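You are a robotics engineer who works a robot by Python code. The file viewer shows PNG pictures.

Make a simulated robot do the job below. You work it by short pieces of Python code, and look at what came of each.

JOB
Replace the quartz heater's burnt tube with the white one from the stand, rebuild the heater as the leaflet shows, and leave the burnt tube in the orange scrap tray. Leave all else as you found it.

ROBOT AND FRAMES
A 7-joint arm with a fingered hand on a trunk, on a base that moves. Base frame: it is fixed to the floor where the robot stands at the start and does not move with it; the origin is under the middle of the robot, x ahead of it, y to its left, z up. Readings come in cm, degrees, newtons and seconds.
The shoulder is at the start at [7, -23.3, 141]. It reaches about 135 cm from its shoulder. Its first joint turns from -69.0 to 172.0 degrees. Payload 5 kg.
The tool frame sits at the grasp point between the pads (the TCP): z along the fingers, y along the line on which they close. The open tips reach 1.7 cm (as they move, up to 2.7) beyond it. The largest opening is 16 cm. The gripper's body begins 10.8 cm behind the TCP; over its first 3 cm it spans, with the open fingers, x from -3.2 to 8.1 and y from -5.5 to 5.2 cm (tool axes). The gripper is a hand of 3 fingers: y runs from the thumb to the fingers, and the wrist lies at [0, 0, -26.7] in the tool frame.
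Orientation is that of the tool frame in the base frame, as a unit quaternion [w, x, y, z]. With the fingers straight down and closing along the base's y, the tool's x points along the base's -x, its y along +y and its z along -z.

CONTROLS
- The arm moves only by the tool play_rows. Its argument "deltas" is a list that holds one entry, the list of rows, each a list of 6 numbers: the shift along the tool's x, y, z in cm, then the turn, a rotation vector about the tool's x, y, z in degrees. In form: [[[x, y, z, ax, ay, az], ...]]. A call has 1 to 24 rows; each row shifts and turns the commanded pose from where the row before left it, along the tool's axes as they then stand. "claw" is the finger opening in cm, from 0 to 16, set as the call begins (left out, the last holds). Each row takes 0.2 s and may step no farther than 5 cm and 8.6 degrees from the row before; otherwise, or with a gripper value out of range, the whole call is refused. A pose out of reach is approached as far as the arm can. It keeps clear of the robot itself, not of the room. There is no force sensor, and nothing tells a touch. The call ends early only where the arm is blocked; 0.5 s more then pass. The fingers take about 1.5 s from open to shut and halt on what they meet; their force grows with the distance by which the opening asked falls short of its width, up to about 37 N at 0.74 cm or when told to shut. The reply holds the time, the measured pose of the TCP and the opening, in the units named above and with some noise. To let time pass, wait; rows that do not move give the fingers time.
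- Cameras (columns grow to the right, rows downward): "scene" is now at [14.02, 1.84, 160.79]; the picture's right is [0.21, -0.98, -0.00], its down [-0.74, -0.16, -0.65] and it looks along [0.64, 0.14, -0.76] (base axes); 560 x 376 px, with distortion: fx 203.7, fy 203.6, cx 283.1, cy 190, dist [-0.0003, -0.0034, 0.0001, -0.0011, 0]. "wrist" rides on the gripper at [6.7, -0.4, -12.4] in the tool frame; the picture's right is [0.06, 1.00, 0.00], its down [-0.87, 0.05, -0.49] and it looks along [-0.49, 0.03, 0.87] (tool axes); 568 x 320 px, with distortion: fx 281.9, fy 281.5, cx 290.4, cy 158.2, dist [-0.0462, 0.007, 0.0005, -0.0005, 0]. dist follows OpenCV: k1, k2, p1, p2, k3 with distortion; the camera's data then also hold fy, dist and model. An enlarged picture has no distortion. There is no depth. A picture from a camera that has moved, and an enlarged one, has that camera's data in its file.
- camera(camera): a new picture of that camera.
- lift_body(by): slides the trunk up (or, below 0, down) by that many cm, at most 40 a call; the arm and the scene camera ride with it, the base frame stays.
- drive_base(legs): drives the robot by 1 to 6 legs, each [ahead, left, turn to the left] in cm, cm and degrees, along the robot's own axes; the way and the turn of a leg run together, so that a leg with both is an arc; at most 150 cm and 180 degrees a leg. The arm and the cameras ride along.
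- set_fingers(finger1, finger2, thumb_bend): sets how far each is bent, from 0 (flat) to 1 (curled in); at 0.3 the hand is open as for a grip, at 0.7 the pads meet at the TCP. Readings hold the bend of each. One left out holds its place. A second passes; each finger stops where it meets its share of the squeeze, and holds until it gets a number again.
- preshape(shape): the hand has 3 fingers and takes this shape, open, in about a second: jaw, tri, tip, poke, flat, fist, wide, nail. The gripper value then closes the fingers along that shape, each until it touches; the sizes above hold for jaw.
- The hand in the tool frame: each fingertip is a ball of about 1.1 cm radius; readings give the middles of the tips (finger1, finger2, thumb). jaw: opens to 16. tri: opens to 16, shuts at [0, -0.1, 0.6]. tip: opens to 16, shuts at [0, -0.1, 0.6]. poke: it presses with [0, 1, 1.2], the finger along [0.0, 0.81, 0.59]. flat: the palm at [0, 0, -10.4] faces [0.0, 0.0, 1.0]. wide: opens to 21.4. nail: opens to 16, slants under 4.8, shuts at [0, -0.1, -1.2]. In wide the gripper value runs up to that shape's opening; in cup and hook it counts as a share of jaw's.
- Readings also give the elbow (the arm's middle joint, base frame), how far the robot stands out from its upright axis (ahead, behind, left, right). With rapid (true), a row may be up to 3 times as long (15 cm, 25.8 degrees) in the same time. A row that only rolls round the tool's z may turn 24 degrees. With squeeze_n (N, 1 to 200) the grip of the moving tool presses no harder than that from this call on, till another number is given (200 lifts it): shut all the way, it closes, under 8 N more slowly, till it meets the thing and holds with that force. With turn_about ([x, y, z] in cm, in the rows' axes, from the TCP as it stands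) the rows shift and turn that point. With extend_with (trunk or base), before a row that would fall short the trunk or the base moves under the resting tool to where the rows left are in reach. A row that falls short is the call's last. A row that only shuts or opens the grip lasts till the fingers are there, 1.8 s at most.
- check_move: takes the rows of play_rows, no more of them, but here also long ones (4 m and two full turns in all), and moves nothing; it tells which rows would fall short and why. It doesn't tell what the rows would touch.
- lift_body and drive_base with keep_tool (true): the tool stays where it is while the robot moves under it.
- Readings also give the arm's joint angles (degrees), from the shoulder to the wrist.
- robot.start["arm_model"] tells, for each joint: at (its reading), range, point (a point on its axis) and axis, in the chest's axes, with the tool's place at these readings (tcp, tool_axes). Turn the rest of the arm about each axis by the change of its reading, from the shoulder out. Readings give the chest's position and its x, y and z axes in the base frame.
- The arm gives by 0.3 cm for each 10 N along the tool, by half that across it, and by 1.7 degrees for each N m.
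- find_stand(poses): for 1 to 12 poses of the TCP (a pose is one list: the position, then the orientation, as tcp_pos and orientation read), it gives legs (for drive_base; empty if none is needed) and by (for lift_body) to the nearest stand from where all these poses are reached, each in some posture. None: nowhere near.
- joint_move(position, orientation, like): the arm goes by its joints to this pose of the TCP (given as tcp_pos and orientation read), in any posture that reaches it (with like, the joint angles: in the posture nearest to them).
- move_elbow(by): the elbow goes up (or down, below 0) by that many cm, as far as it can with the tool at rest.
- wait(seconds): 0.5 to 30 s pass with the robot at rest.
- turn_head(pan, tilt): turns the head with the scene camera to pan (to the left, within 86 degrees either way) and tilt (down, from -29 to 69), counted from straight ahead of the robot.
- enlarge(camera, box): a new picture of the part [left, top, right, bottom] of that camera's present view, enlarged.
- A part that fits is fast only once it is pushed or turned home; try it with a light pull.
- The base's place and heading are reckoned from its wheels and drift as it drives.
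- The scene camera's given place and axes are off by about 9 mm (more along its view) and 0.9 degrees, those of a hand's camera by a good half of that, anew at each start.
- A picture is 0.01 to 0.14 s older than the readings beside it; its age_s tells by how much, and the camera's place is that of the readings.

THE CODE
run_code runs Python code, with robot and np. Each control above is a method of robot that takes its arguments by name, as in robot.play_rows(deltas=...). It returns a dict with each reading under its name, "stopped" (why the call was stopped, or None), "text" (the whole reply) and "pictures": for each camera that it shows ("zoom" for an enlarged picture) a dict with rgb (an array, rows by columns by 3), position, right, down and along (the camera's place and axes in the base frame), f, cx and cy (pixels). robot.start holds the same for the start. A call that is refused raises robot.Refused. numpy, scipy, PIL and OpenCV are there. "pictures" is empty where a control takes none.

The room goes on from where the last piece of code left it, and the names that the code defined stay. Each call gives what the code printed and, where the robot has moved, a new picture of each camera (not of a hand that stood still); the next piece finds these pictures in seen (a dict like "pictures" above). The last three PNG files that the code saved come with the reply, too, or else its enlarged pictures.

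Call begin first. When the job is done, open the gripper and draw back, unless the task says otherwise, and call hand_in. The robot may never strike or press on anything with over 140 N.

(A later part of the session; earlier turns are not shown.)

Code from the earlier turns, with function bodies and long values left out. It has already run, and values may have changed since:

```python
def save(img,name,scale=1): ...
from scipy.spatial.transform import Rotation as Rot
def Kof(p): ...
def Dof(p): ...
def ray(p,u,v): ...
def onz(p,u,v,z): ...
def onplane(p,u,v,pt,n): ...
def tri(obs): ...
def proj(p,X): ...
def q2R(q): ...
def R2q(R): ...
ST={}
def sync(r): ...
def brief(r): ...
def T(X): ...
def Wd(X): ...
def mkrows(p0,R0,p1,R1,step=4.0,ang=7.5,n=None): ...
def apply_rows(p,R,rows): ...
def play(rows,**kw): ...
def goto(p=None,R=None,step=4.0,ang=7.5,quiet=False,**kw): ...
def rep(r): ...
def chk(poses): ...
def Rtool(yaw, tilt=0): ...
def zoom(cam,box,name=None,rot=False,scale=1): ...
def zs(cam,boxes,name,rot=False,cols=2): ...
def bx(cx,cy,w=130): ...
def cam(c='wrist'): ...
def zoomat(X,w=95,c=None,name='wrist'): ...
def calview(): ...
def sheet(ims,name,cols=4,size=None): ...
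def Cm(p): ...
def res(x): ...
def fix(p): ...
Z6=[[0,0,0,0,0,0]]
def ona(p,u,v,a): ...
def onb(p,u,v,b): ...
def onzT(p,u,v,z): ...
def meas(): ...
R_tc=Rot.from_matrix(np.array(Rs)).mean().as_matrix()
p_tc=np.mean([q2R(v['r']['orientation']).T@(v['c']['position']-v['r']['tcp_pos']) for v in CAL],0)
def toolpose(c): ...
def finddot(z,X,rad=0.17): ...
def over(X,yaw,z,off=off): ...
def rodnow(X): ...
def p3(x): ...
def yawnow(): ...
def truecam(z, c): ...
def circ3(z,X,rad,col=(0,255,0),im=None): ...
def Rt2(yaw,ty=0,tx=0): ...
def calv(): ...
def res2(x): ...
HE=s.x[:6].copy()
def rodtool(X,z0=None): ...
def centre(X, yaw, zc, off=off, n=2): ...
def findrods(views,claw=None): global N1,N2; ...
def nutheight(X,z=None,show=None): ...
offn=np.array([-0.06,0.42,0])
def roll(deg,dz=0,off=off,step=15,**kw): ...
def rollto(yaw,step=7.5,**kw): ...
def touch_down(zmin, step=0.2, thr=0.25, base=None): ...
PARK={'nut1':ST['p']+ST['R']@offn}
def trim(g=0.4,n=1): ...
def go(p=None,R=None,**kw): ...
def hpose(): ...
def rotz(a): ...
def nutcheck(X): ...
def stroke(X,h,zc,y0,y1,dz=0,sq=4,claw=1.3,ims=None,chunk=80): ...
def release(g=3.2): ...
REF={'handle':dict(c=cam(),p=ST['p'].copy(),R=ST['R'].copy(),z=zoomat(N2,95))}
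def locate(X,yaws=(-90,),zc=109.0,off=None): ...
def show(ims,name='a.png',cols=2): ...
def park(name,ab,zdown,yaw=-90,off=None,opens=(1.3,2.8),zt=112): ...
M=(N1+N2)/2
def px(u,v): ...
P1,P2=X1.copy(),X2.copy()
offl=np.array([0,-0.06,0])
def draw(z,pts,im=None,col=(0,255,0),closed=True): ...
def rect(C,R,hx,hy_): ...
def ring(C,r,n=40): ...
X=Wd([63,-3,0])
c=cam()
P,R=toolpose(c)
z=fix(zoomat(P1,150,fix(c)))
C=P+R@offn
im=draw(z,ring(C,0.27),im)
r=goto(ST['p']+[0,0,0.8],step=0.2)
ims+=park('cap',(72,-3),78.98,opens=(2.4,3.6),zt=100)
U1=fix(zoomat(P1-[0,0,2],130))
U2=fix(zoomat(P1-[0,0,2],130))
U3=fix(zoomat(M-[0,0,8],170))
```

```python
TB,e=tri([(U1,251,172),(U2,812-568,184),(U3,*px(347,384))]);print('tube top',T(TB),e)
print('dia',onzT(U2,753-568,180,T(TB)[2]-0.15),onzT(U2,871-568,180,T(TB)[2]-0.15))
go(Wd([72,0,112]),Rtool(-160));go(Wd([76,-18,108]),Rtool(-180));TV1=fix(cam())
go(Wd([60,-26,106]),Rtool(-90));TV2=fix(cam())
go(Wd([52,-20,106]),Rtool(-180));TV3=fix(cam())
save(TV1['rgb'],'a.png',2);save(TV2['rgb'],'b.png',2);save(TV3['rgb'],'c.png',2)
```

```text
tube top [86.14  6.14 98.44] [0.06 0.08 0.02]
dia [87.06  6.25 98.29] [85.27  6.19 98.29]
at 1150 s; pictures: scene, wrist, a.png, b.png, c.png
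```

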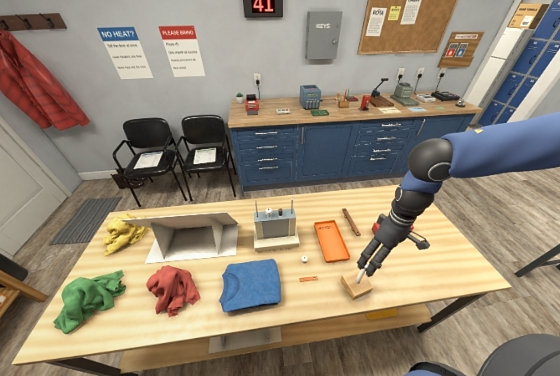

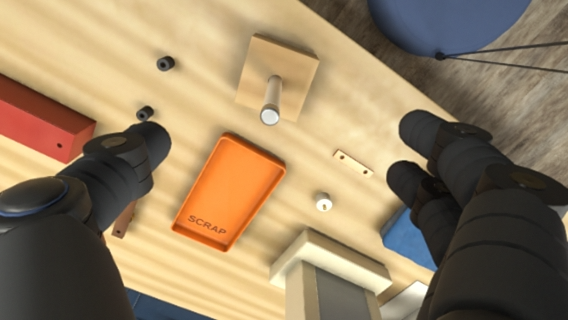

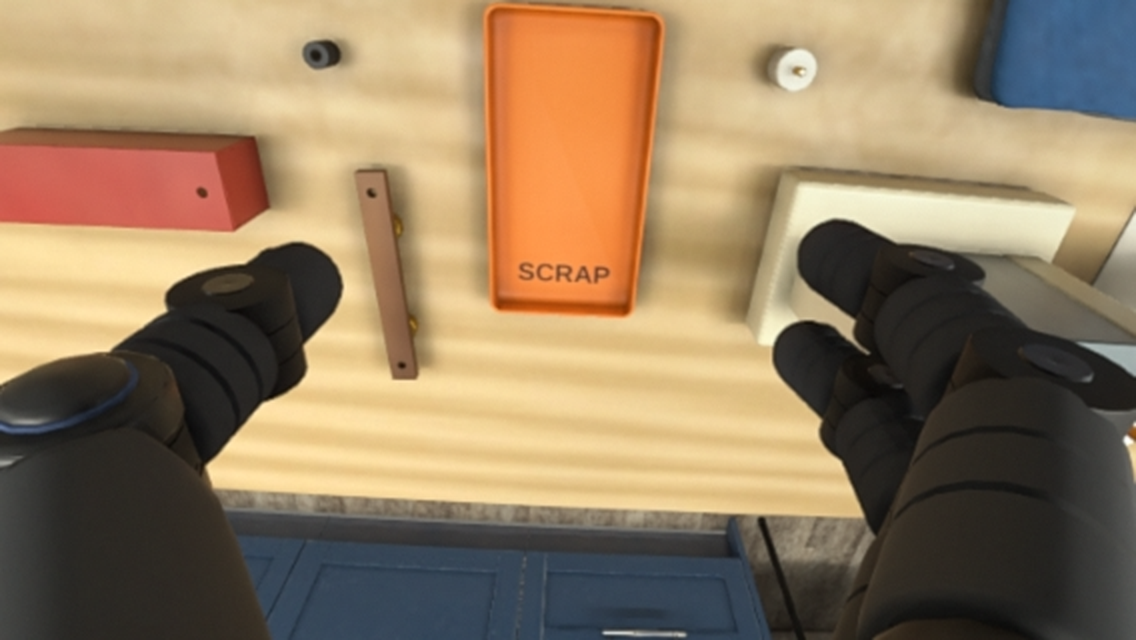

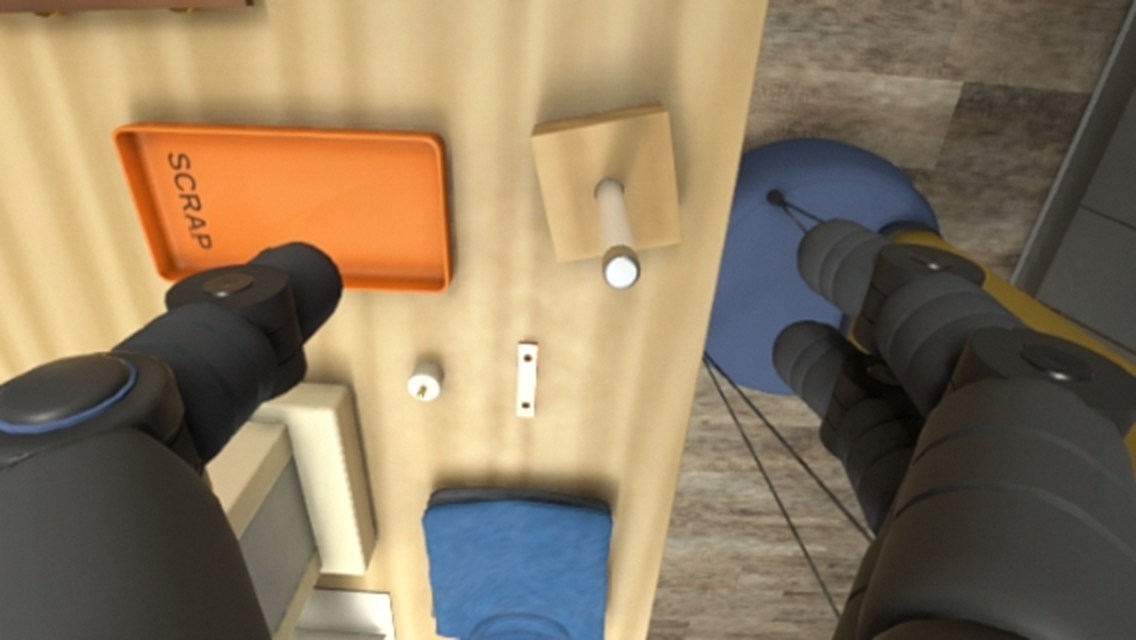

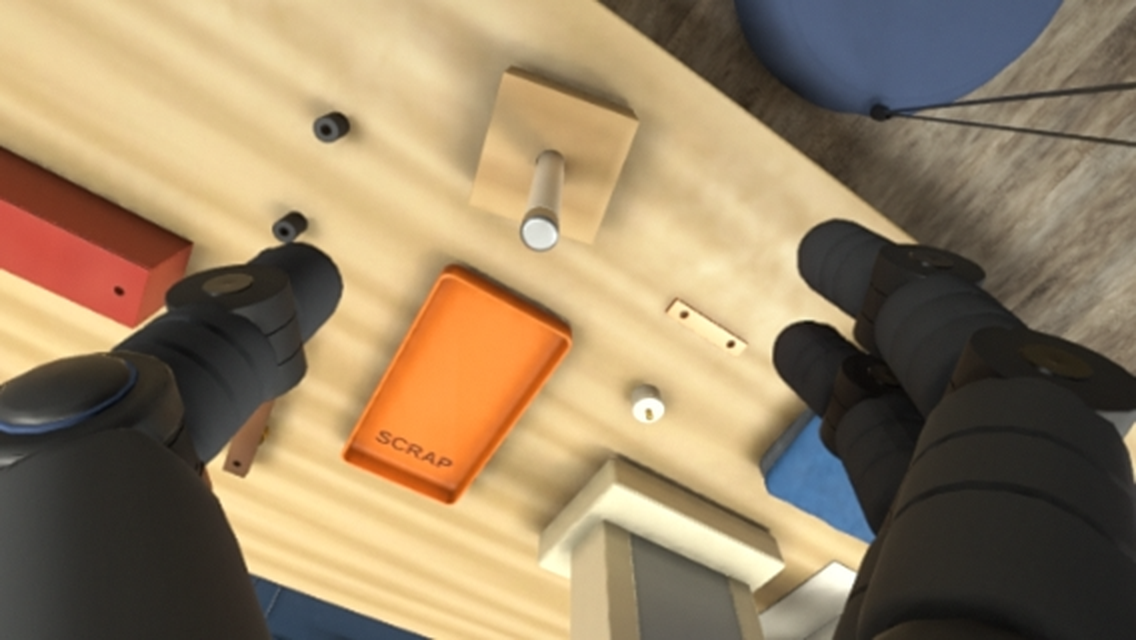

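```python
print(ST['r']['text'])
def resync():
    robot.wait(seconds=0.6);ST['p'],ST['R']=toolpose(cam())
resync();print(T(ST['p']),yawnow())
def play(rows,**kw):
    r=None
    for i in range(0,len(rows),24):
        ch=rows[i:i+24]
        r=robot.play_rows(deltas=[ch],**kw)
        ST['p'],ST['R']=apply_rows(ST['p'],ST['R'],ch);ST['r']=r
        ep=np.linalg.norm(np.array(r['tcp_pos'])-ST['p']);er=np.degrees(Rot.from_matrix(q2R(r['orientation'])@ST['R'].T).magnitude())
        if r['stopped'] or ep>1.5 or er>3:
            print('STOPPED/SHORT',ep,er,r['text'][:400]);resync();raise RuntimeError('stopped')
    return r
TN,e=tri([(TV2,*px(621,271)),(TV3,*px(539,233))]);print('new tube top',T(TN),e)
X,e=tri([(TV2,*px(609,190)),(TV3,*px(550,163))]);print('stand hole',T(X),e)
for a,b in [((487,8),(443,134)),((663,16),(449,289)),((492,308),(114,130))]:
    X,e=tri([(TV1,*px(*a)),(TV2,*px(*b))]);print('tray',T(X),e)
print(onzT(TV1,*px(634,315),79))
```

```text
time: 1149.5
tcp_pos: [58.26, -9.33, 105.9]
orientation: [-0.001, -0.361, 0.933, 0.001]
finger_gap: 11.83
shape: jaw
bend: [0.4, 0.4, 0.41]
fingertips: [[1.47, 7.16, 0.68], [-1.56, 7.06, 0.57], [0.0, -7.15, 0.59]]
joint angles: [133.4, 63.3, -145.8, 144.4, -66.6, -1.8, 42.1]
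elbow: [50.88, -47.18, 159.76]
out of reach, approached as far as the arm can: row 9 (row 9: joint 3, 4 at its end (1 is at the shoulder); short by 0.9 cm and 7.0 degrees)
joints allow a turn about the tool's z of: [130.0, -210.0]
trunk travel left (down, up): [-82.1, 11.9]
robot x, y, heading: [6.69, 17.02, 12.9]
stands out: [50.9, 28.0, 28.0, 82.6]
chest position: [7.27, 16.33, 143.1]
chest axes: [[0.9749, 0.2228, -0.0028], [-0.2228, 0.9749, 0.0055], [0.004, -0.0048, 1.0]]
head pan, tilt: [-8.1, 42.0]
[ 54.73 -22.04 106.04] -150.47722067172083
new tube top [ 57.5  -22.11  94.44] [0.04 0.04]
stand hole [ 57.53 -22.19  81.65] [0.07 0.07]
tray [ 69.42 -24.49  77.64] [0.14 0.14]
tray [ 69.36 -12.76  78.82] [0.01 0.01]
tray [ 91.54 -24.34  79.72] [0.04 0.04]
[ 91.98 -12.48  79.  ]
at 1151 s; pictures: scene, wrist
```

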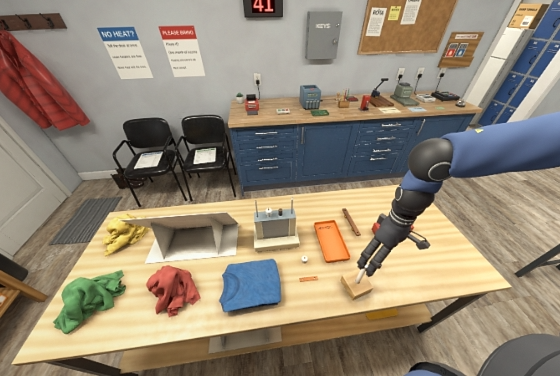

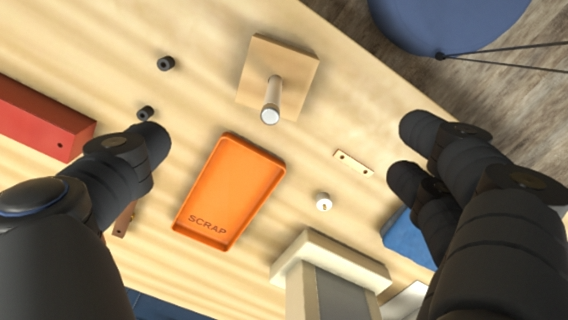

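```python
go(Wd([70,-10,110]),Rtool(-110),claw=2.8);go(*over(TB,-91,109,offn));go(*over(TB,-91,104,offn));go(*over(TB,-91,101,offn),step=1.5);go(*over(TB,-91,100.6,offn))
def aimview(X,rads,w=130,off=None):
    off=offn if off is None else off
    c=cam();P,R=toolpose(c);z=fix(zoomat(X,w,fix(c)));im=z['rgb'].copy()
    for rad,zz in rads:
        C=P+R@off;C[2]=zz;im=draw(z,ring(C,rad),im)
    return im
ims=[aimview(TB,[(0.73,98.44)])]
show(ims,cols=1)
```

```text
at 1159 s; pictures: scene, wrist, a.png
```

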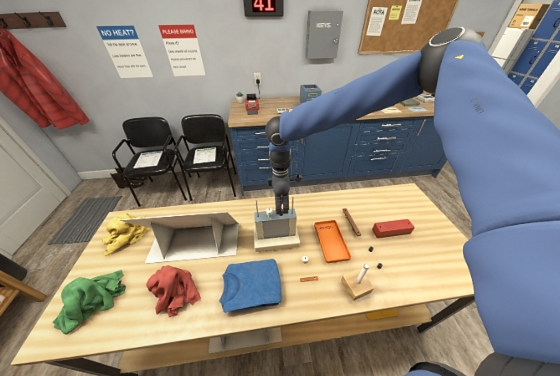

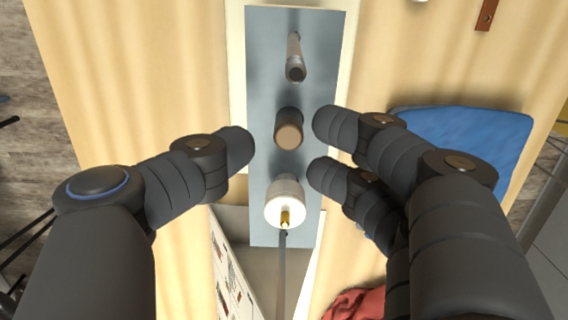

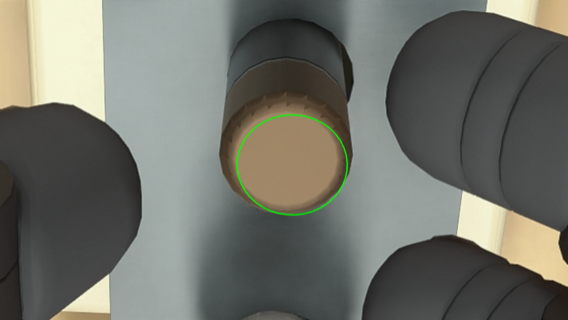

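```python
TB=TB+Wd([0.05,-0.05,0])
r=goto(*over(TB,-91,97.85,offn),step=0.7);ims=[zoomat(TB,170)['rgb']]
r=play(Z6*7,claw=0.45,squeeze_n=4);print(r['finger_gap'],r['fingertips']);ims.append(zoomat(TB,170)['rgb'])
r=goto(ST['p']+[0,0,0.6],step=0.2);print(r['finger_gap'],r['fingertips'])
r=goto(ST['p']+[0,0,1.4],step=0.25);print(r['finger_gap'],r['fingertips']);ims.append(zoomat(TB+[0,0,2],170)['rgb'])
ims.append(zoomat(TB,60,None,'scene')['rgb']);show(ims)
```

```text
t 1160.1 tcpT [86.67  5.97 97.75] errT [ 0.06 -0.05 -0.1 ] errR [-0.07  0.09  0.43] gap 2.87 j [105.8, 22.6, -125.6, 101.0, -58.8, 8.8, -12.9] elbT [ 69.09 -26.57 155.3 ]
1.02 [[1.48, 1.36, 0.64], [-1.53, 1.41, 0.6], [0.02, -1.61, 0.44]]
t 1163.2 tcpT [86.5   6.07 98.53] errT [-0.11  0.05  0.08] errR [-0.07  0.09  0.43] gap 1.05 j [106.3, 22.8, -125.3, 101.4, -59.1, 9.0, -12.7] elbT [ 68.88 -27.1  155.97]
1.05 [[1.47, 1.4, 0.46], [-1.53, 1.41, 0.6], [0.02, -1.61, 0.44]]
t 1164.7 tcpT [86.54  6.07 99.73] errT [-0.07  0.05 -0.12] errR [-0.07  0.09  0.43] gap 1.05 j [107.5, 22.9, -125.4, 102.0, -59.3, 9.9, -12.4] elbT [ 68.51 -27.03 156.56]
1.05 [[1.47, 1.4, 0.46], [-1.53, 1.41, 0.6], [0.02, -1.61, 0.44]]
at 1165 s; pictures: scene, wrist, a.png
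```

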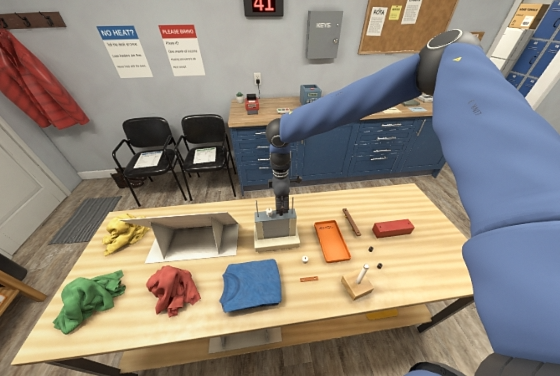

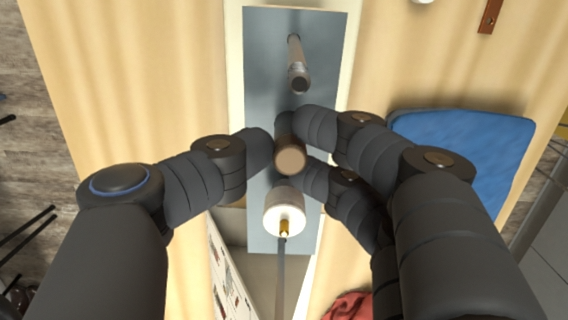

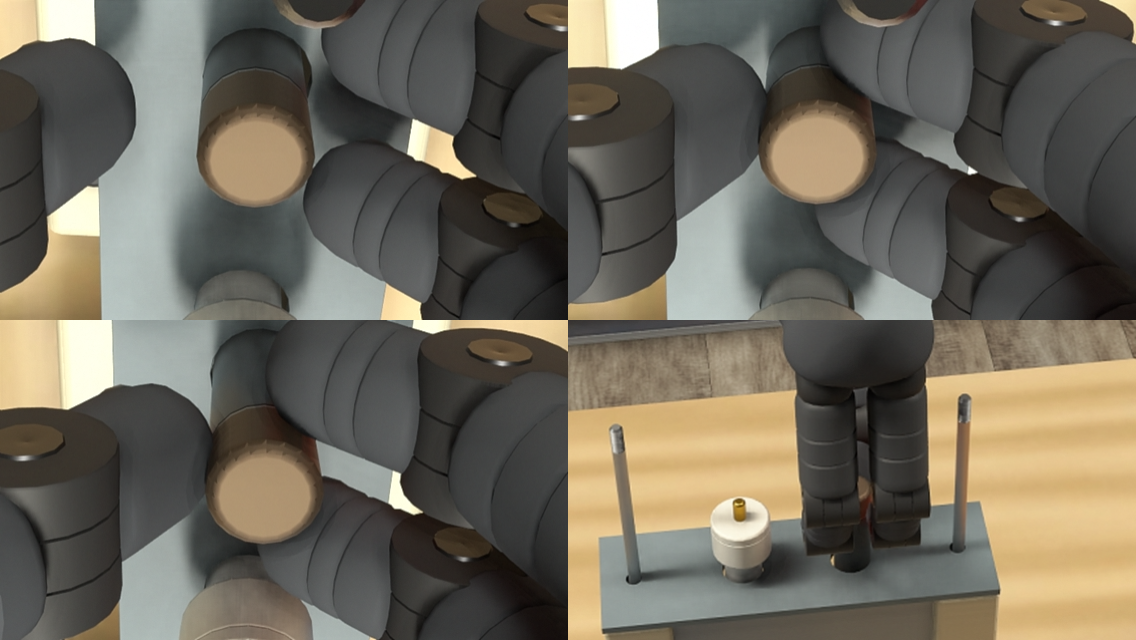

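```python
ims=[]
for k in range(4):
    r=goto(ST['p']+[0,0,3.6],step=0.4);ims.append(zoomat(TB+[0,0,2],75,None,'scene')['rgb'])
    if abs(r['tcp_pos'][2]-ST['p'][2])>0.3: break
show(ims);save(zoomat(ST['p']+[0,0,-3],170)['rgb'],'b.png',1.5)
```

```text
t 1166.8 tcpT [ 86.47   6.12 103.42] errT [-0.14  0.1  -0.03] errR [-0.09 -0.07  0.43] gap 1.05 j [109.8, 23.4, -124.0, 102.8, -61.2, 11.9, -12.2] elbT [ 67.81 -27.42 159.23]
t 1169.1 tcpT [ 86.36   6.09 106.99] errT [-0.25  0.07 -0.06] errR [-0.07  0.09  0.43] gap 1.05 j [112.6, 23.8, -123.3, 103.7, -62.5, 14.4, -11.8] elbT [ 66.88 -27.41 161.46]
t 1171.3 tcpT [ 86.58   6.17 110.54] errT [-0.04  0.15 -0.11] errR [-0.07  0.09  0.43] gap 0.71 j [114.9, 24.0, -122.4, 103.9, -63.9, 16.7, -11.9] elbT [ 66.12 -27.89 163.39]
t 1173.3 tcpT [ 86.51   6.09 114.25] errT [-0.11  0.07 -0.  ] errR [-0.09 -0.07  0.43] gap 0.58 j [117.2, 24.5, -121.1, 104.0, -65.8, 19.1, -12.3] elbT [ 65.09 -28.39 165.51]
at 1173 s; pictures: scene, wrist, a.png, b.png
```

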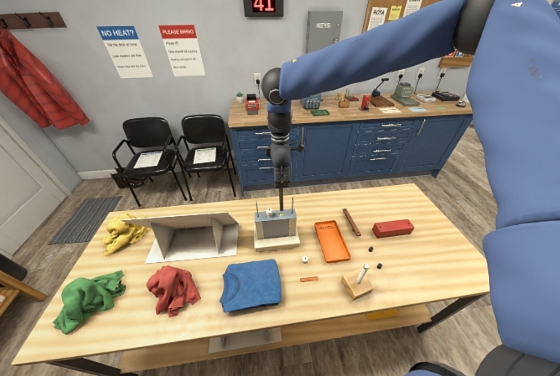

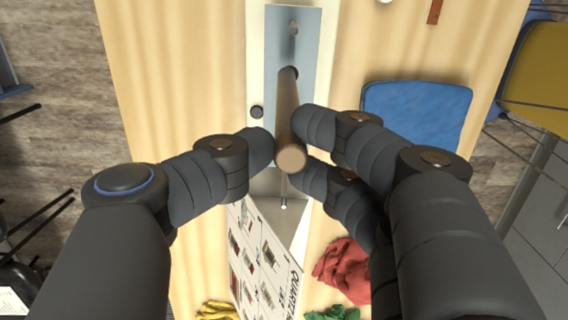

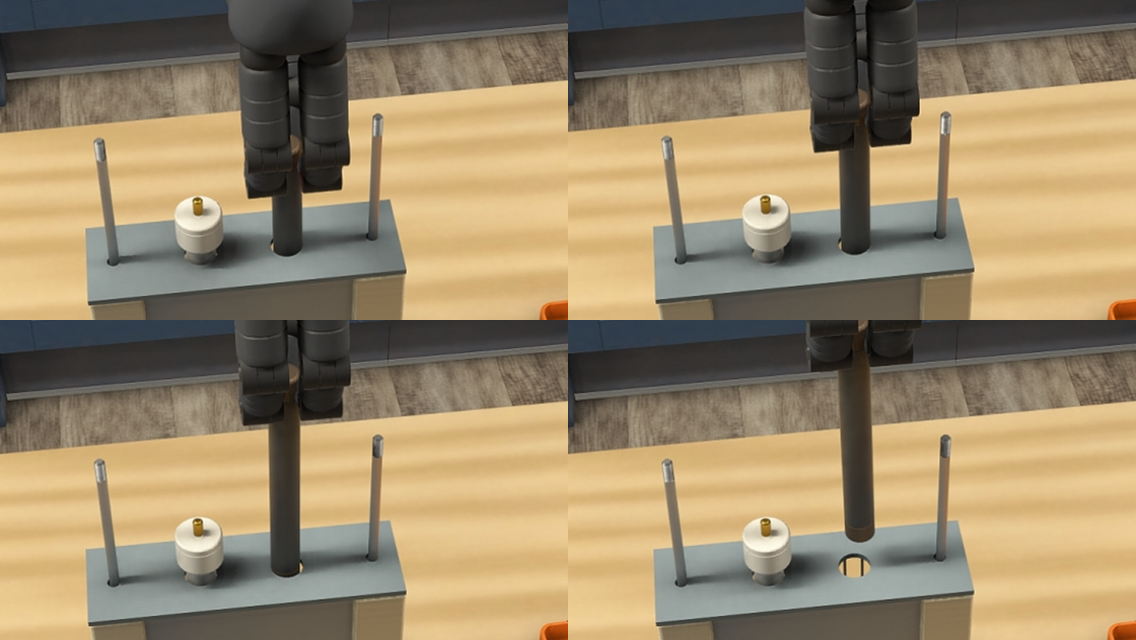

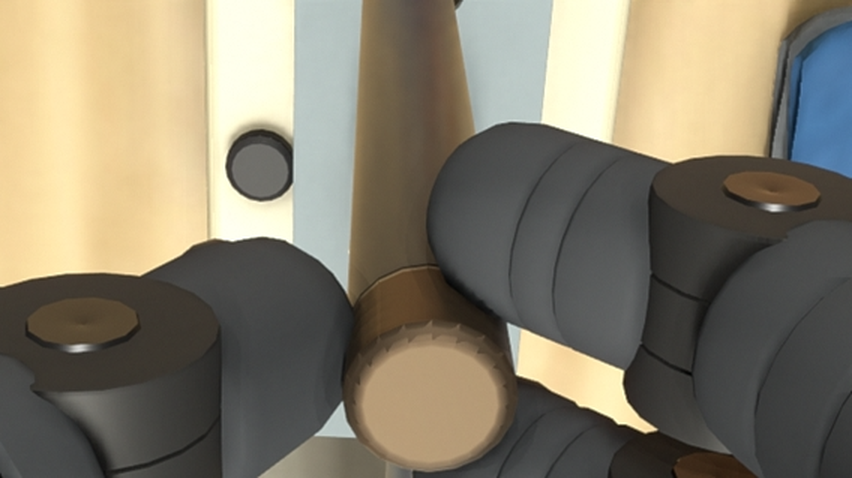

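```python
r=play(Z6*2,claw=0.1,squeeze_n=4);print(r['finger_gap'],r['fingertips'])
r=goto(ST['p']+[0,0,3],step=1,quiet=True)
r=go(Wd([78,6,117]),step=1.2);print(r['finger_gap'],r['fingertips'])
r=go(Wd([78,-16,117]),Rtool(-135),step=1.5,ang=4);print(r['finger_gap'],r['fingertips'])
XB=Wd([88.5,-18.6,0])
r=go(*over(XB,-180,108,offn),step=1.2,ang=4);r=go(*over(XB,-180,96.5,offn),step=1.2);print(r['finger_gap'],r['fingertips'])
save(zoomat(XB+[0,0,86],100,None,'scene')['rgb'],'b.png',1.5)
```

```text
0.61 [[1.5, 1.34, 0.57], [-1.52, 1.37, 0.69], [-0.04, -1.51, 0.45]]
0.61 [[1.5, 1.34, 0.57], [-1.52, 1.37, 0.69], [-0.04, -1.51, 0.45]]
0.62 [[1.5, 1.34, 0.57], [-1.52, 1.37, 0.69], [-0.04, -1.51, 0.45]]
0.63 [[1.51, 1.37, 0.61], [-1.52, 1.37, 0.69], [-0.04, -1.51, 0.45]]
at 1187 s; pictures: scene, wrist, b.png
```

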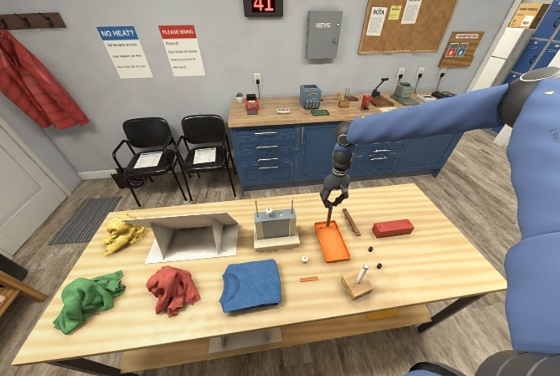

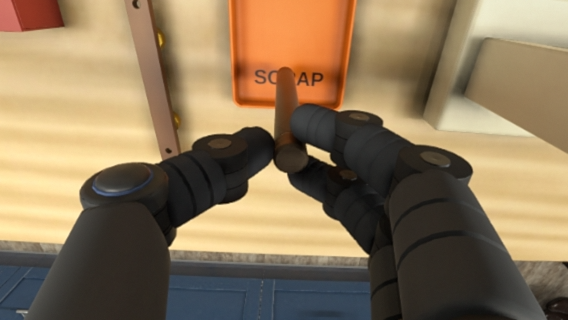

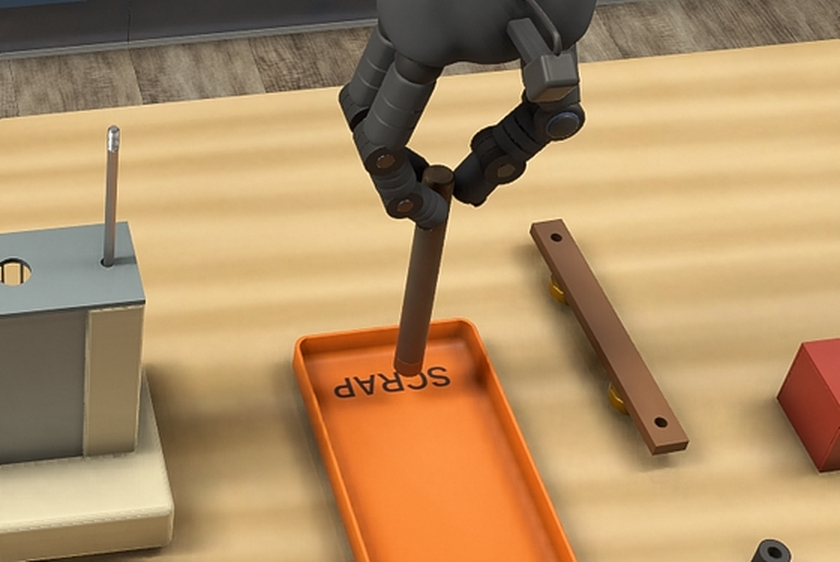

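```python
go(*over(XB,-180,95.0,offn),step=0.7)
ims=[];log=[]
for k in range(10):
    r=goto(ST['p']+[0,0,-0.2],quiet=True);c=cam();P,R=toolpose(c);z=fix(zoomat(P,95,fix(c)));log.append((round(ST['p'][2],2),round(r['tcp_pos'][2]-ST['p'][2],2)))
    if k in (0,9): ims.append(cam()['rgb'])
print(log)
r=goto(ST['p']+[0,0,-2.4],step=0.2,squeeze_n=2.5);print(r['fingertips'])
ims.append(cam()['rgb']);ims.append(zoomat(XB+[0,0,86],100,None,'scene')['rgb']);show(ims)
```

```text
[(np.float64(94.81), np.float64(0.01)), (np.float64(94.61), np.float64(0.03)), (np.float64(94.41), np.float64(-0.01)), (np.float64(94.21), np.float64(0.09)), (np.float64(94.01), np.float64(0.03)), (np.float64(93.81), np.float64(0.04)), (np.float64(93.61), np.float64(0.17)), (np.float64(93.41), np.float64(0.19)), (np.float64(93.21), np.float64(0.25)), (np.float64(93.01), np.float64(0.26))]
t 1196.9 tcpT [ 88.35 -18.99  90.75] errT [-0.11  0.06  0.14] errR [ 0.07 -0.03 -0.07] gap 0.79 j [98.8, 43.0, -125.0, 95.7, -60.6, 3.4, 52.0] elbT [ 60.65 -44.31 147.74]
[[1.51, 1.41, 0.58], [-1.42, 1.29, 0.58], [-0.04, -1.51, 0.43]]
at 1197 s; pictures: scene, wrist, a.png
```

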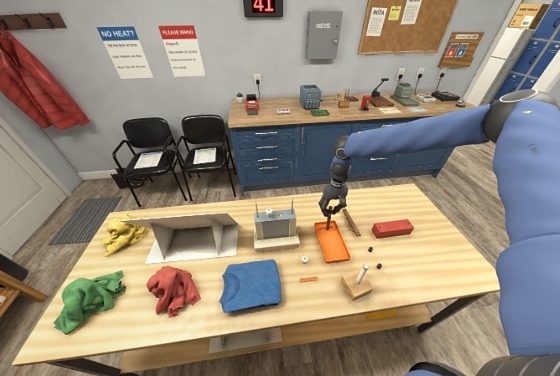

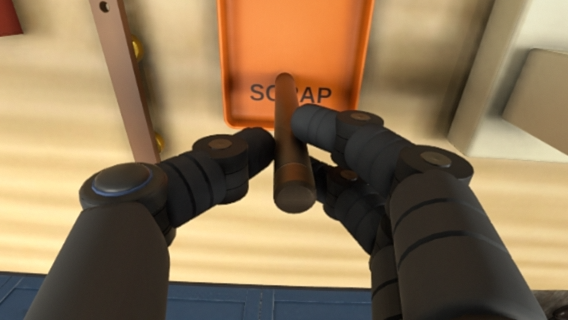

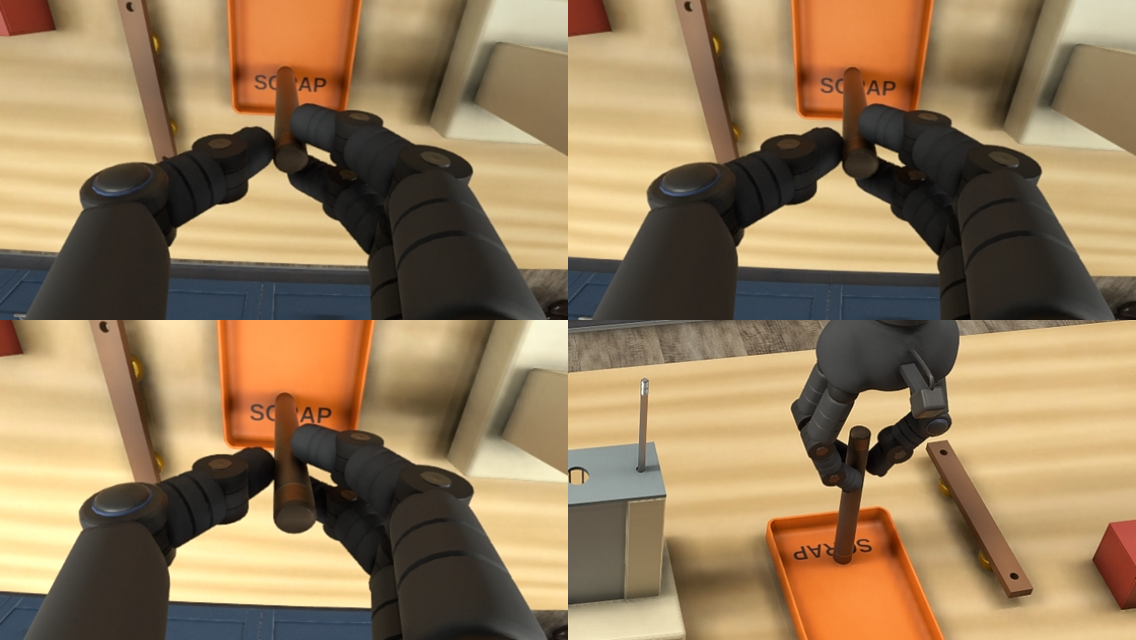

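```python
gp=np.array([0,0.42,0.55]);G0=T(ST['p']+ST['R']@gp);print(G0);Lg=13.15
def arcpose(phi,tilt,qa,dz=0):
    f=np.radians(phi);G=np.array([qa-0.8-Lg*np.sin(f)+0.8*np.cos(f),G0[1],77.1+Lg*np.cos(f)+0.8*np.sin(f)+dz])
    R=Rtool(-180,-tilt);return Wd(G)-R@gp,R
ph1=[arcpose(f,f,G0[0]+1.5*f/45,0.25) for f in np.arange(3,45.1,3)]
ph2=[arcpose(f,45-40*(f-45)/40,G0[0]+1.5,0.0) for f in np.arange(47,85.1,2)]
chk(ph1[2::3]+ph2[3::4])
play(Z6,squeeze_n=4)
def path(poses,**kw):
    rows=[];p,R=ST['p'],ST['R']
    for p1,R1 in poses: rows+=mkrows(p,R,p1,R1,step=1.5,ang=5);p,R=p1,R1
    return play(rows,**kw)
r=path(ph1);rep(r);print(r['fingertips'])
save(zoomat(XB+[0,0,86],130,None,'scene')['rgb'],'b.png',1.5)
```

```text
[ 88.46 -18.62  90.06]
10 every row is in reach
fingertips at the last pose, as now bent (base frame): [[76.7, -0.8, 78.9], [79.6, -0.2, 79.2], [78.7, -3.3, 79.2]]
t 1200.7 tcpT [ 79.94 -18.96  87.78] errT [-0.1   0.09  0.18] errR [-0.1   0.29 -0.12] gap 0.81 j [79.7, 64.9, -123.3, 124.2, -7.0, -54.9, 19.1] elbT [ 43.29 -57.61 136.41]
[[1.51, 1.41, 0.58], [-1.42, 1.29, 0.58], [-0.04, -1.51, 0.43]]
at 1201 s; pictures: scene, wrist, b.png
```

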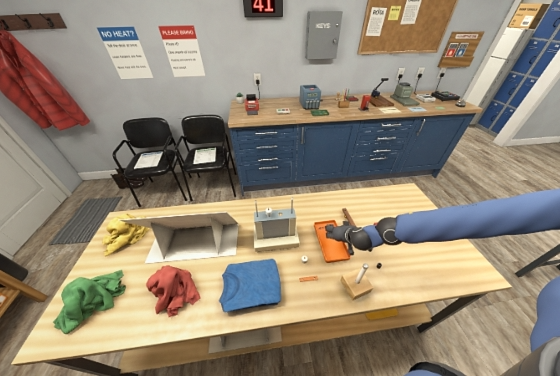

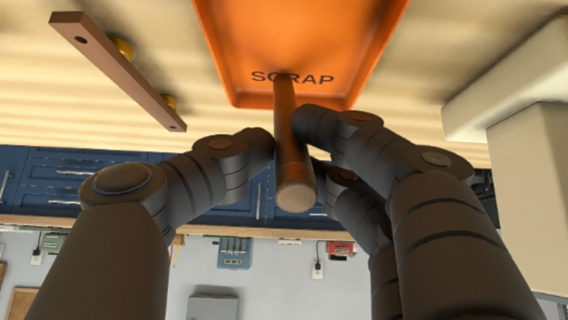

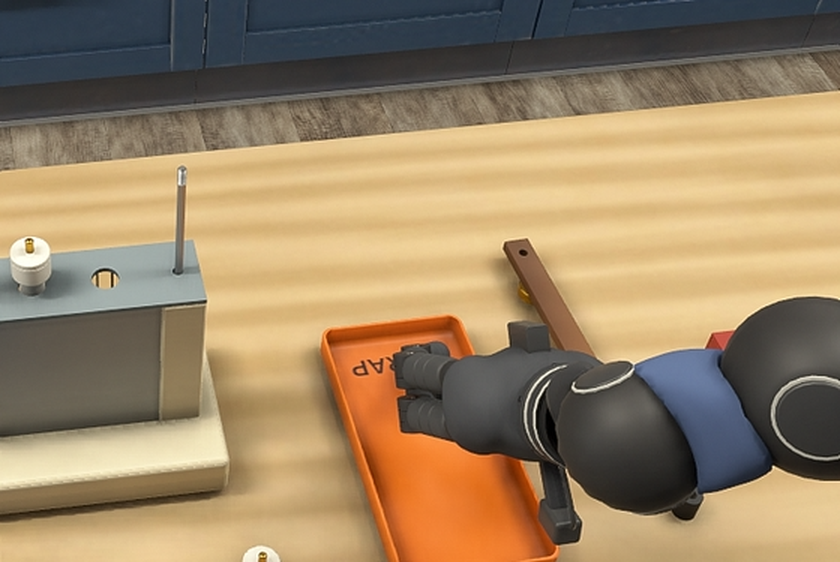

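```python
r=path(ph2[:10]);rep(r);print(r['fingertips']);ims=[cam()['rgb'],zoomat(XB+[-8,0,82],100,None,'scene')['rgb']]
r=path(ph2[10:17]);rep(r);print(r['fingertips']);ims+=[cam()['rgb'],zoomat(XB+[-8,0,82],100,None,'scene')['rgb']]
show(ims)
```

```text
t 1203.2 tcpT [ 77.11 -18.95  83.94] errT [-0.24  0.1   0.06] errR [-0.07 -0.46  0.07] gap 0.71 j [83.9, 59.8, -119.4, 119.9, -42.5, -39.7, 46.8] elbT [ 48.37 -54.87 137.97]
[[1.54, 1.48, 0.69], [-1.42, 1.29, 0.58], [0.01, -1.54, 0.44]]
t 1205.0 tcpT [ 76.19 -19.12  80.94] errT [-0.11 -0.07  0.01] errR [ 0.15 -0.22 -0.16] gap 0.73 j [84.8, 54.7, -119.0, 112.7, -52.8, -24.4, 52.7] elbT [ 52.21 -52.09 138.24]
[[1.47, 1.7, 0.71], [-1.52, 1.34, 0.65], [0.04, -1.86, 0.63]]
at 1205 s; pictures: scene, wrist, a.png
```

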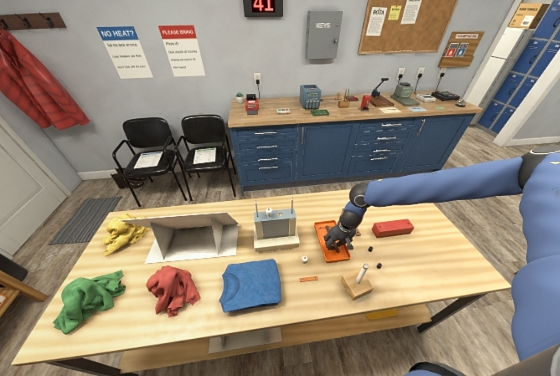

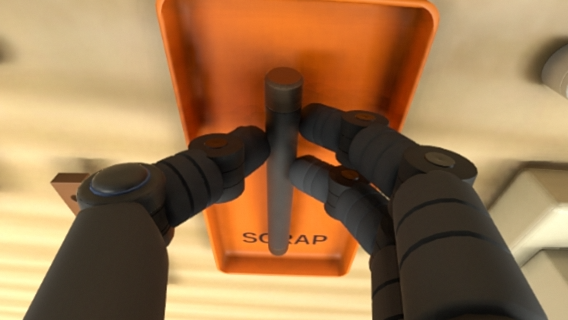

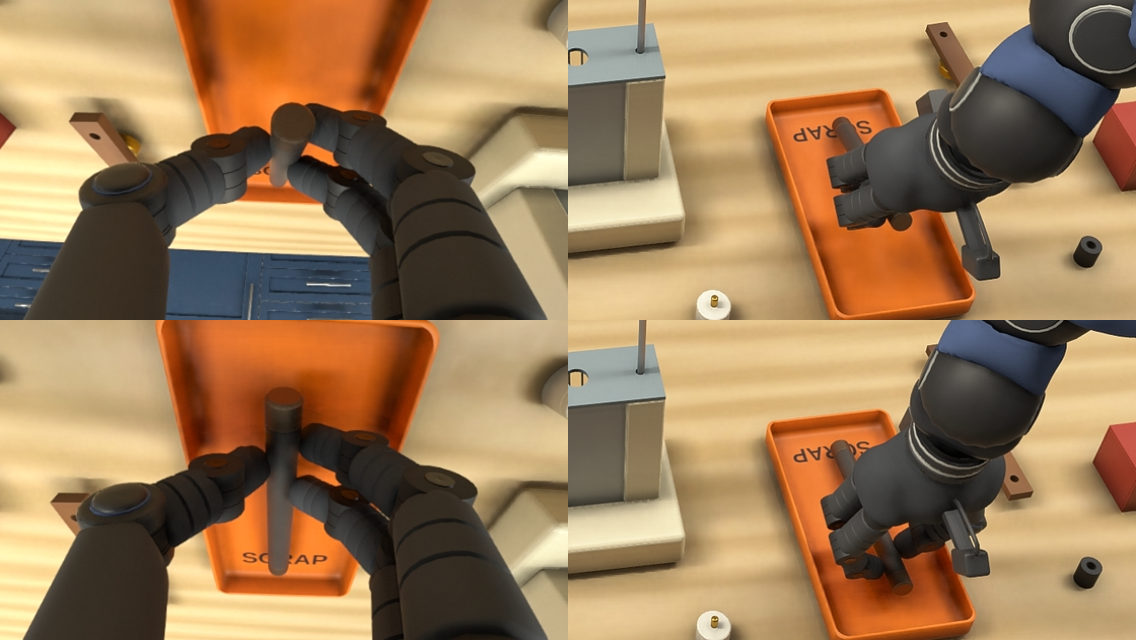

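```python
r=path(ph2[17:]);rep(r);print(r['fingertips']);ims=[cam()['rgb']]
for g in (1.3,1.7,2.1,2.8): r=play(Z6*2,claw=g,squeeze_n=6)
ims.append(cam()['rgb'])
goto(ST['p']+[0,0,5],step=1,quiet=True);go(ST['p']+Wd([3,0,12]),Rtool(-180));ims.append(cam()['rgb'])
go(Wd([74,-10,108]),Rtool(-135));go(*over(TB,-91,109,offn));ims.append(zoomat(XB+[-8,0,80],100,None,'scene')['rgb'])
show(ims)
```

```text
t 1206.0 tcpT [ 76.02 -19.09  79.86] errT [-0.06 -0.04  0.27] errR [-0.1  -0.06 -0.11] gap 0.73 j [84.3, 52.1, -118.9, 108.5, -56.0, -18.0, 53.0] elbT [ 54.25 -50.43 138.31]
[[1.47, 1.47, 0.6], [-1.52, 1.34, 0.65], [0.03, -1.61, 0.46]]
at 1217 s; pictures: scene, wrist, a.png
```

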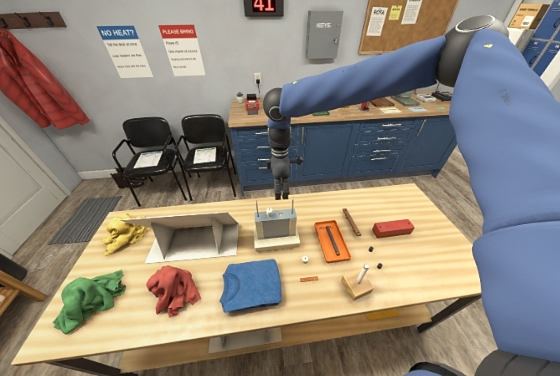

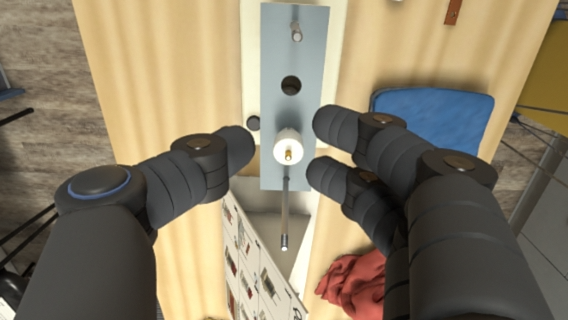

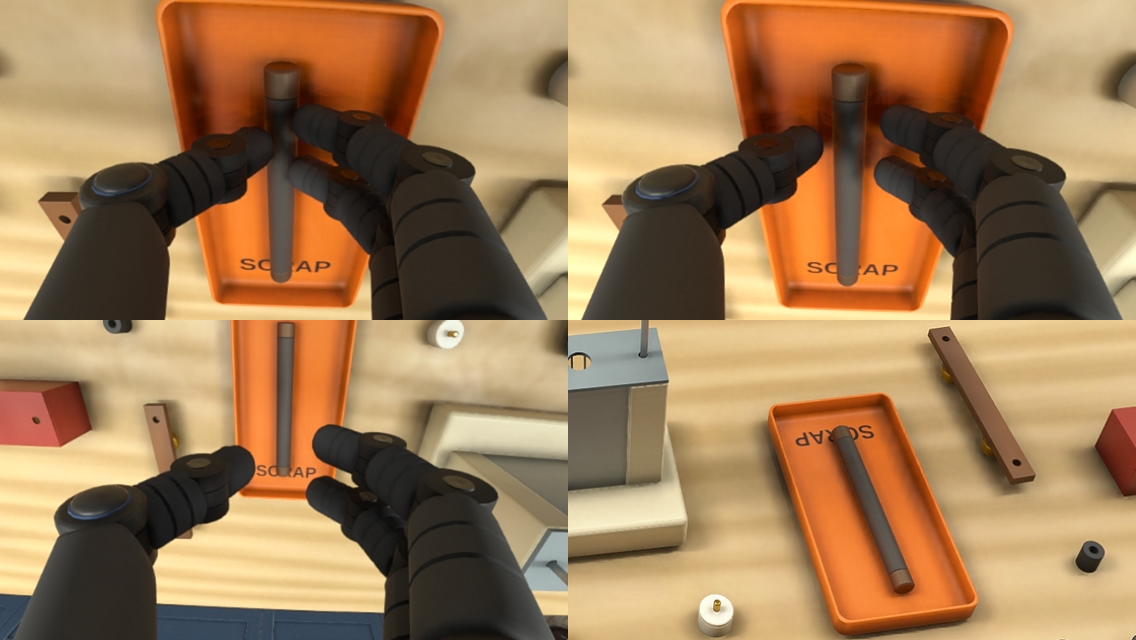

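```python
cf=fix(cam());HP=onz(cf,291.5,85,95.43);print(T(HP))
pc=p_tc+R_tc@HE[:3];print(pc)
HV=[]
for yaw,dx in ((-91,0),(-181,0)):
    R=Rtool(yaw,12);go(np.array([HP[0],HP[1],121])-R@pc,R,claw=10);go(np.array([HP[0],HP[1],120.5])-R@pc,R)
    HV.append(fix(zoomat(HP,95,fix(cam()))))
def enh(im,g=0.5): return (255*(im/255.)**g).astype(np.uint8)
sheet([enh(z['rgb']) for z in HV],'a.png',1);save(np.hstack([enh(z['rgb'][:,140:430]) for z in HV]),'a.png',2)
print([proj(z,[HP,[HP[0],HP[1],82]]) for z in HV])
```

```text
[86.19  6.06 95.43]
[  6.92   0.1  -12.63]
[array([[282.33, 161.48],
       [283.85, 159.5 ]]), array([[283.27, 157.69],
       [282.  , 156.  ]])]
at 1224 s; pictures: scene, wrist, a.png
```

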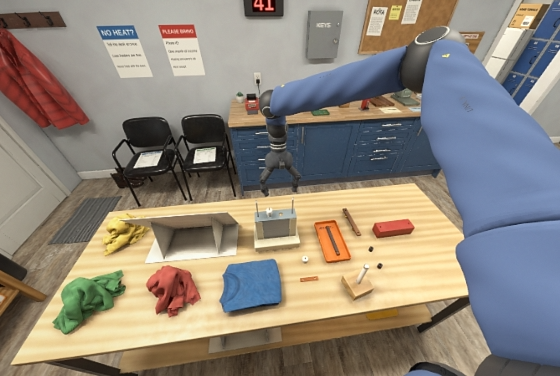

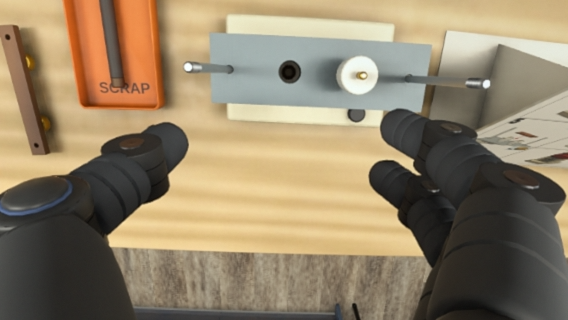

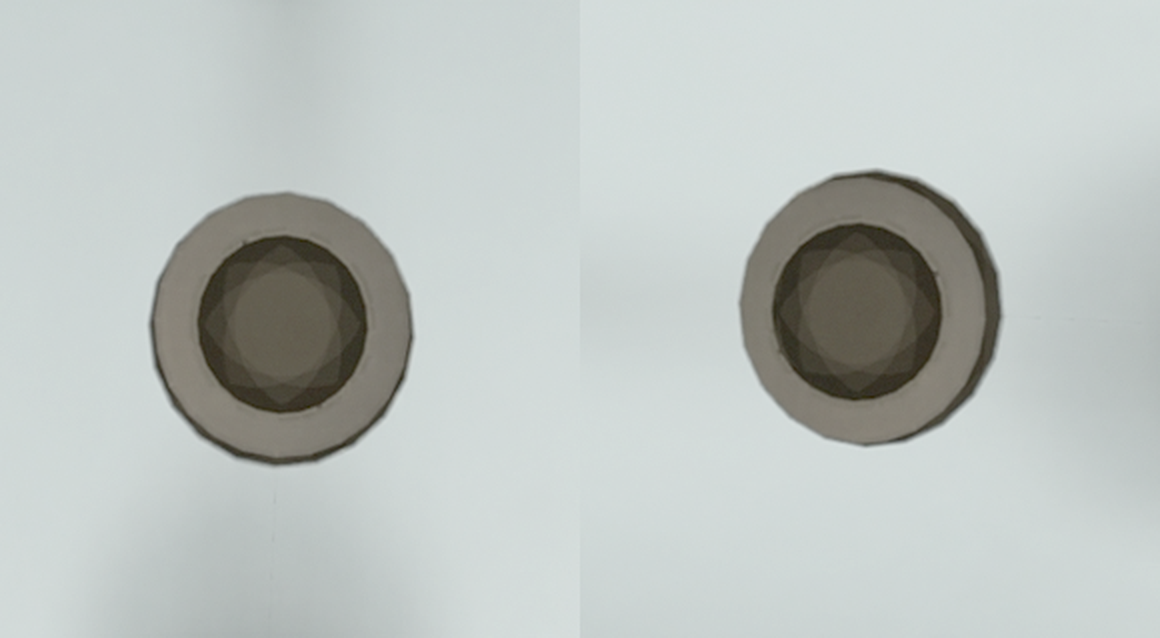

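```python
def hp(u,v): return (u/2-0.25+140,v/2-0.25)
h1=onz(HV[0],*hp(282,328),95.4);s1=onz(HV[0],*hp(283,324),82.8);h2=onz(HV[1],*hp(870.5-580,308),95.4);s2=onz(HV[1],*hp(857-580,311),82.8)
print(T(h1),T(s1),T(h2),T(s2),'hole dia',np.linalg.norm(onz(HV[0],*hp(150,328),95.4)-onz(HV[0],*hp(414,328),95.4)),'socket dia',np.linalg.norm(onz(HV[0],*hp(198,324),82.8)-onz(HV[0],*hp(368,324),82.8)))
HP=(h1+h2)/2;SK=(s1+s2)/2;print(T(HP),T(SK))
go(Wd([78,-5,110]),Rtool(-135),claw=2.8)
chk([(Wd([68,-15,104]),Rtool(-91)),over(TN,-91,99,offn),over(TN,-91,93.8,offn),over(TN,-91,100,offn),(Wd([70,-15,112]),Rtool(-91))])
```

```text
[86.21  6.09 95.4 ] [86.24  6.11 82.8 ] [86.13  6.08 95.4 ] [86.17  5.98 82.8 ] hole dia 1.9412625483550232 socket dia 1.875316124846701
[86.17  6.09 95.4 ] [86.21  6.04 82.8 ]
6 every row is in reach
fingertips at the last pose, as now bent (base frame): [[69.4, -1.2, 111.3], [68.8, 1.8, 111.3], [74.1, 1.3, 111.4]]
at 1227 s; pictures: scene, wrist
```

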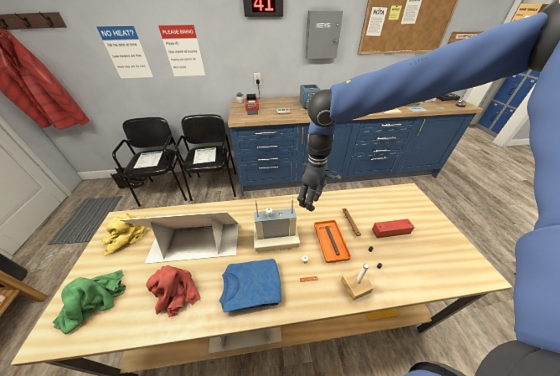

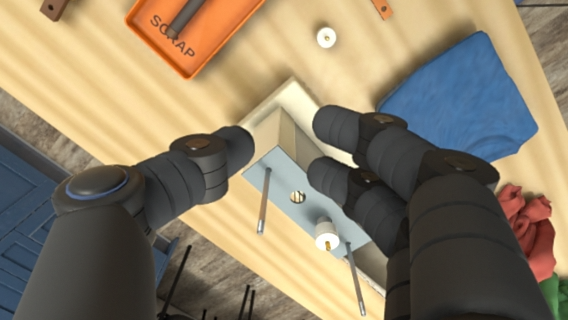

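```python
go(Wd([68,-15,104]),Rtool(-91));go(*over(TN,-91,100,offn));go(*over(TN,-91,97,offn),step=1.5);go(*over(TN,-91,96.6,offn))
show([aimview(TN,[(0.73,94.44)]),zoomat(TN+[0,0,-6],100,None,'scene')['rgb']]);rep(ST['r'])
```

```text
t 1233.9 tcpT [ 57.95 -22.34  96.52] errT [ 0.04 -0.13 -0.04] errR [ 0.02 -0.01 -0.22] gap 2.94 j [107.9, 66.1, -129.2, 136.8, -69.0, -11.5, -22.5] elbT [ 42.62 -58.42 148.59]
at 1234 s; pictures: scene, wrist, a.png
```

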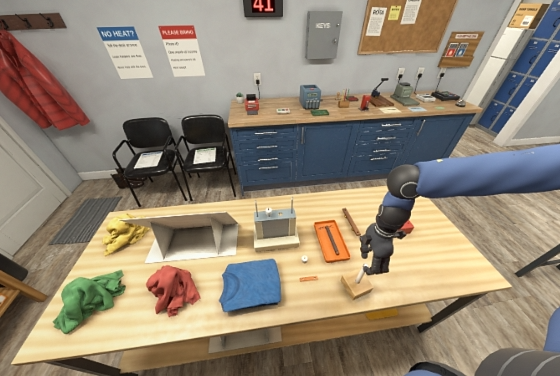

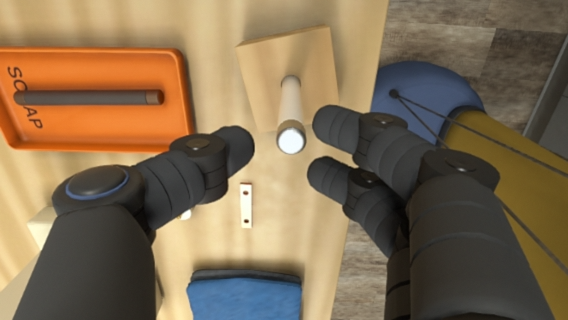

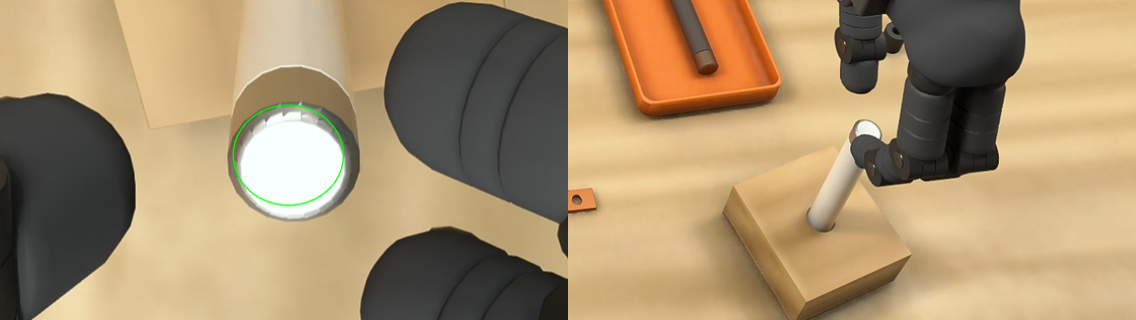

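```python
TN=TN+Wd([-0.02,0.06,0])
r=goto(*over(TN,-91,93.85,offn),step=0.7)
r=play(Z6*7,claw=0.1,squeeze_n=4);print(r['finger_gap'],r['fingertips']);ims=[zoomat(TN,170)['rgb']]
r=goto(ST['p']+[0,0,1.5],step=0.25);print(r['finger_gap'],r['fingertips'])
r=goto(ST['p']+[0,0,4.5],step=0.4);print(r['finger_gap'],r['fingertips']);ims.append(zoomat(TN+[0,0,6],170)['rgb'])
ims.append(zoomat(TN+[0,0,-6],100,None,'scene')['rgb']);show(ims)
```

```text
t 1235.5 tcpT [ 57.74 -22.09  93.83] errT [-0.16  0.03 -0.02] errR [-0.   0.  -0.3] gap 2.94 j [99.3, 66.3, -124.5, 134.6, -68.5, -15.4, -24.4] elbT [ 43.06 -58.45 146.33]
0.73 [[1.46, 1.3, 0.61], [-1.54, 1.41, 0.56], [0.0, -1.51, 0.49]]
t 1239.4 tcpT [ 57.93 -22.06  95.14] errT [ 0.03  0.06 -0.21] errR [ 0.07 -0.09 -0.3 ] gap 0.64 j [100.5, 66.8, -123.6, 135.4, -69.9, -14.1, -23.7] elbT [ 42.44 -58.75 146.46]
0.64 [[1.46, 1.3, 0.61], [-1.54, 1.41, 0.56], [0.0, -1.51, 0.49]]
t 1242.4 tcpT [ 57.83 -21.99  99.71] errT [-0.06  0.14 -0.14] errR [ 0.07 -0.09 -0.3 ] gap 0.64 j [104.5, 67.8, -121.7, 137.8, -73.6, -10.0, -21.5] elbT [ 41.47 -59.   148.87]
0.64 [[1.46, 1.3, 0.61], [-1.54, 1.41, 0.56], [0.0, -1.51, 0.49]]
at 1242 s; pictures: scene, wrist, a.png
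```

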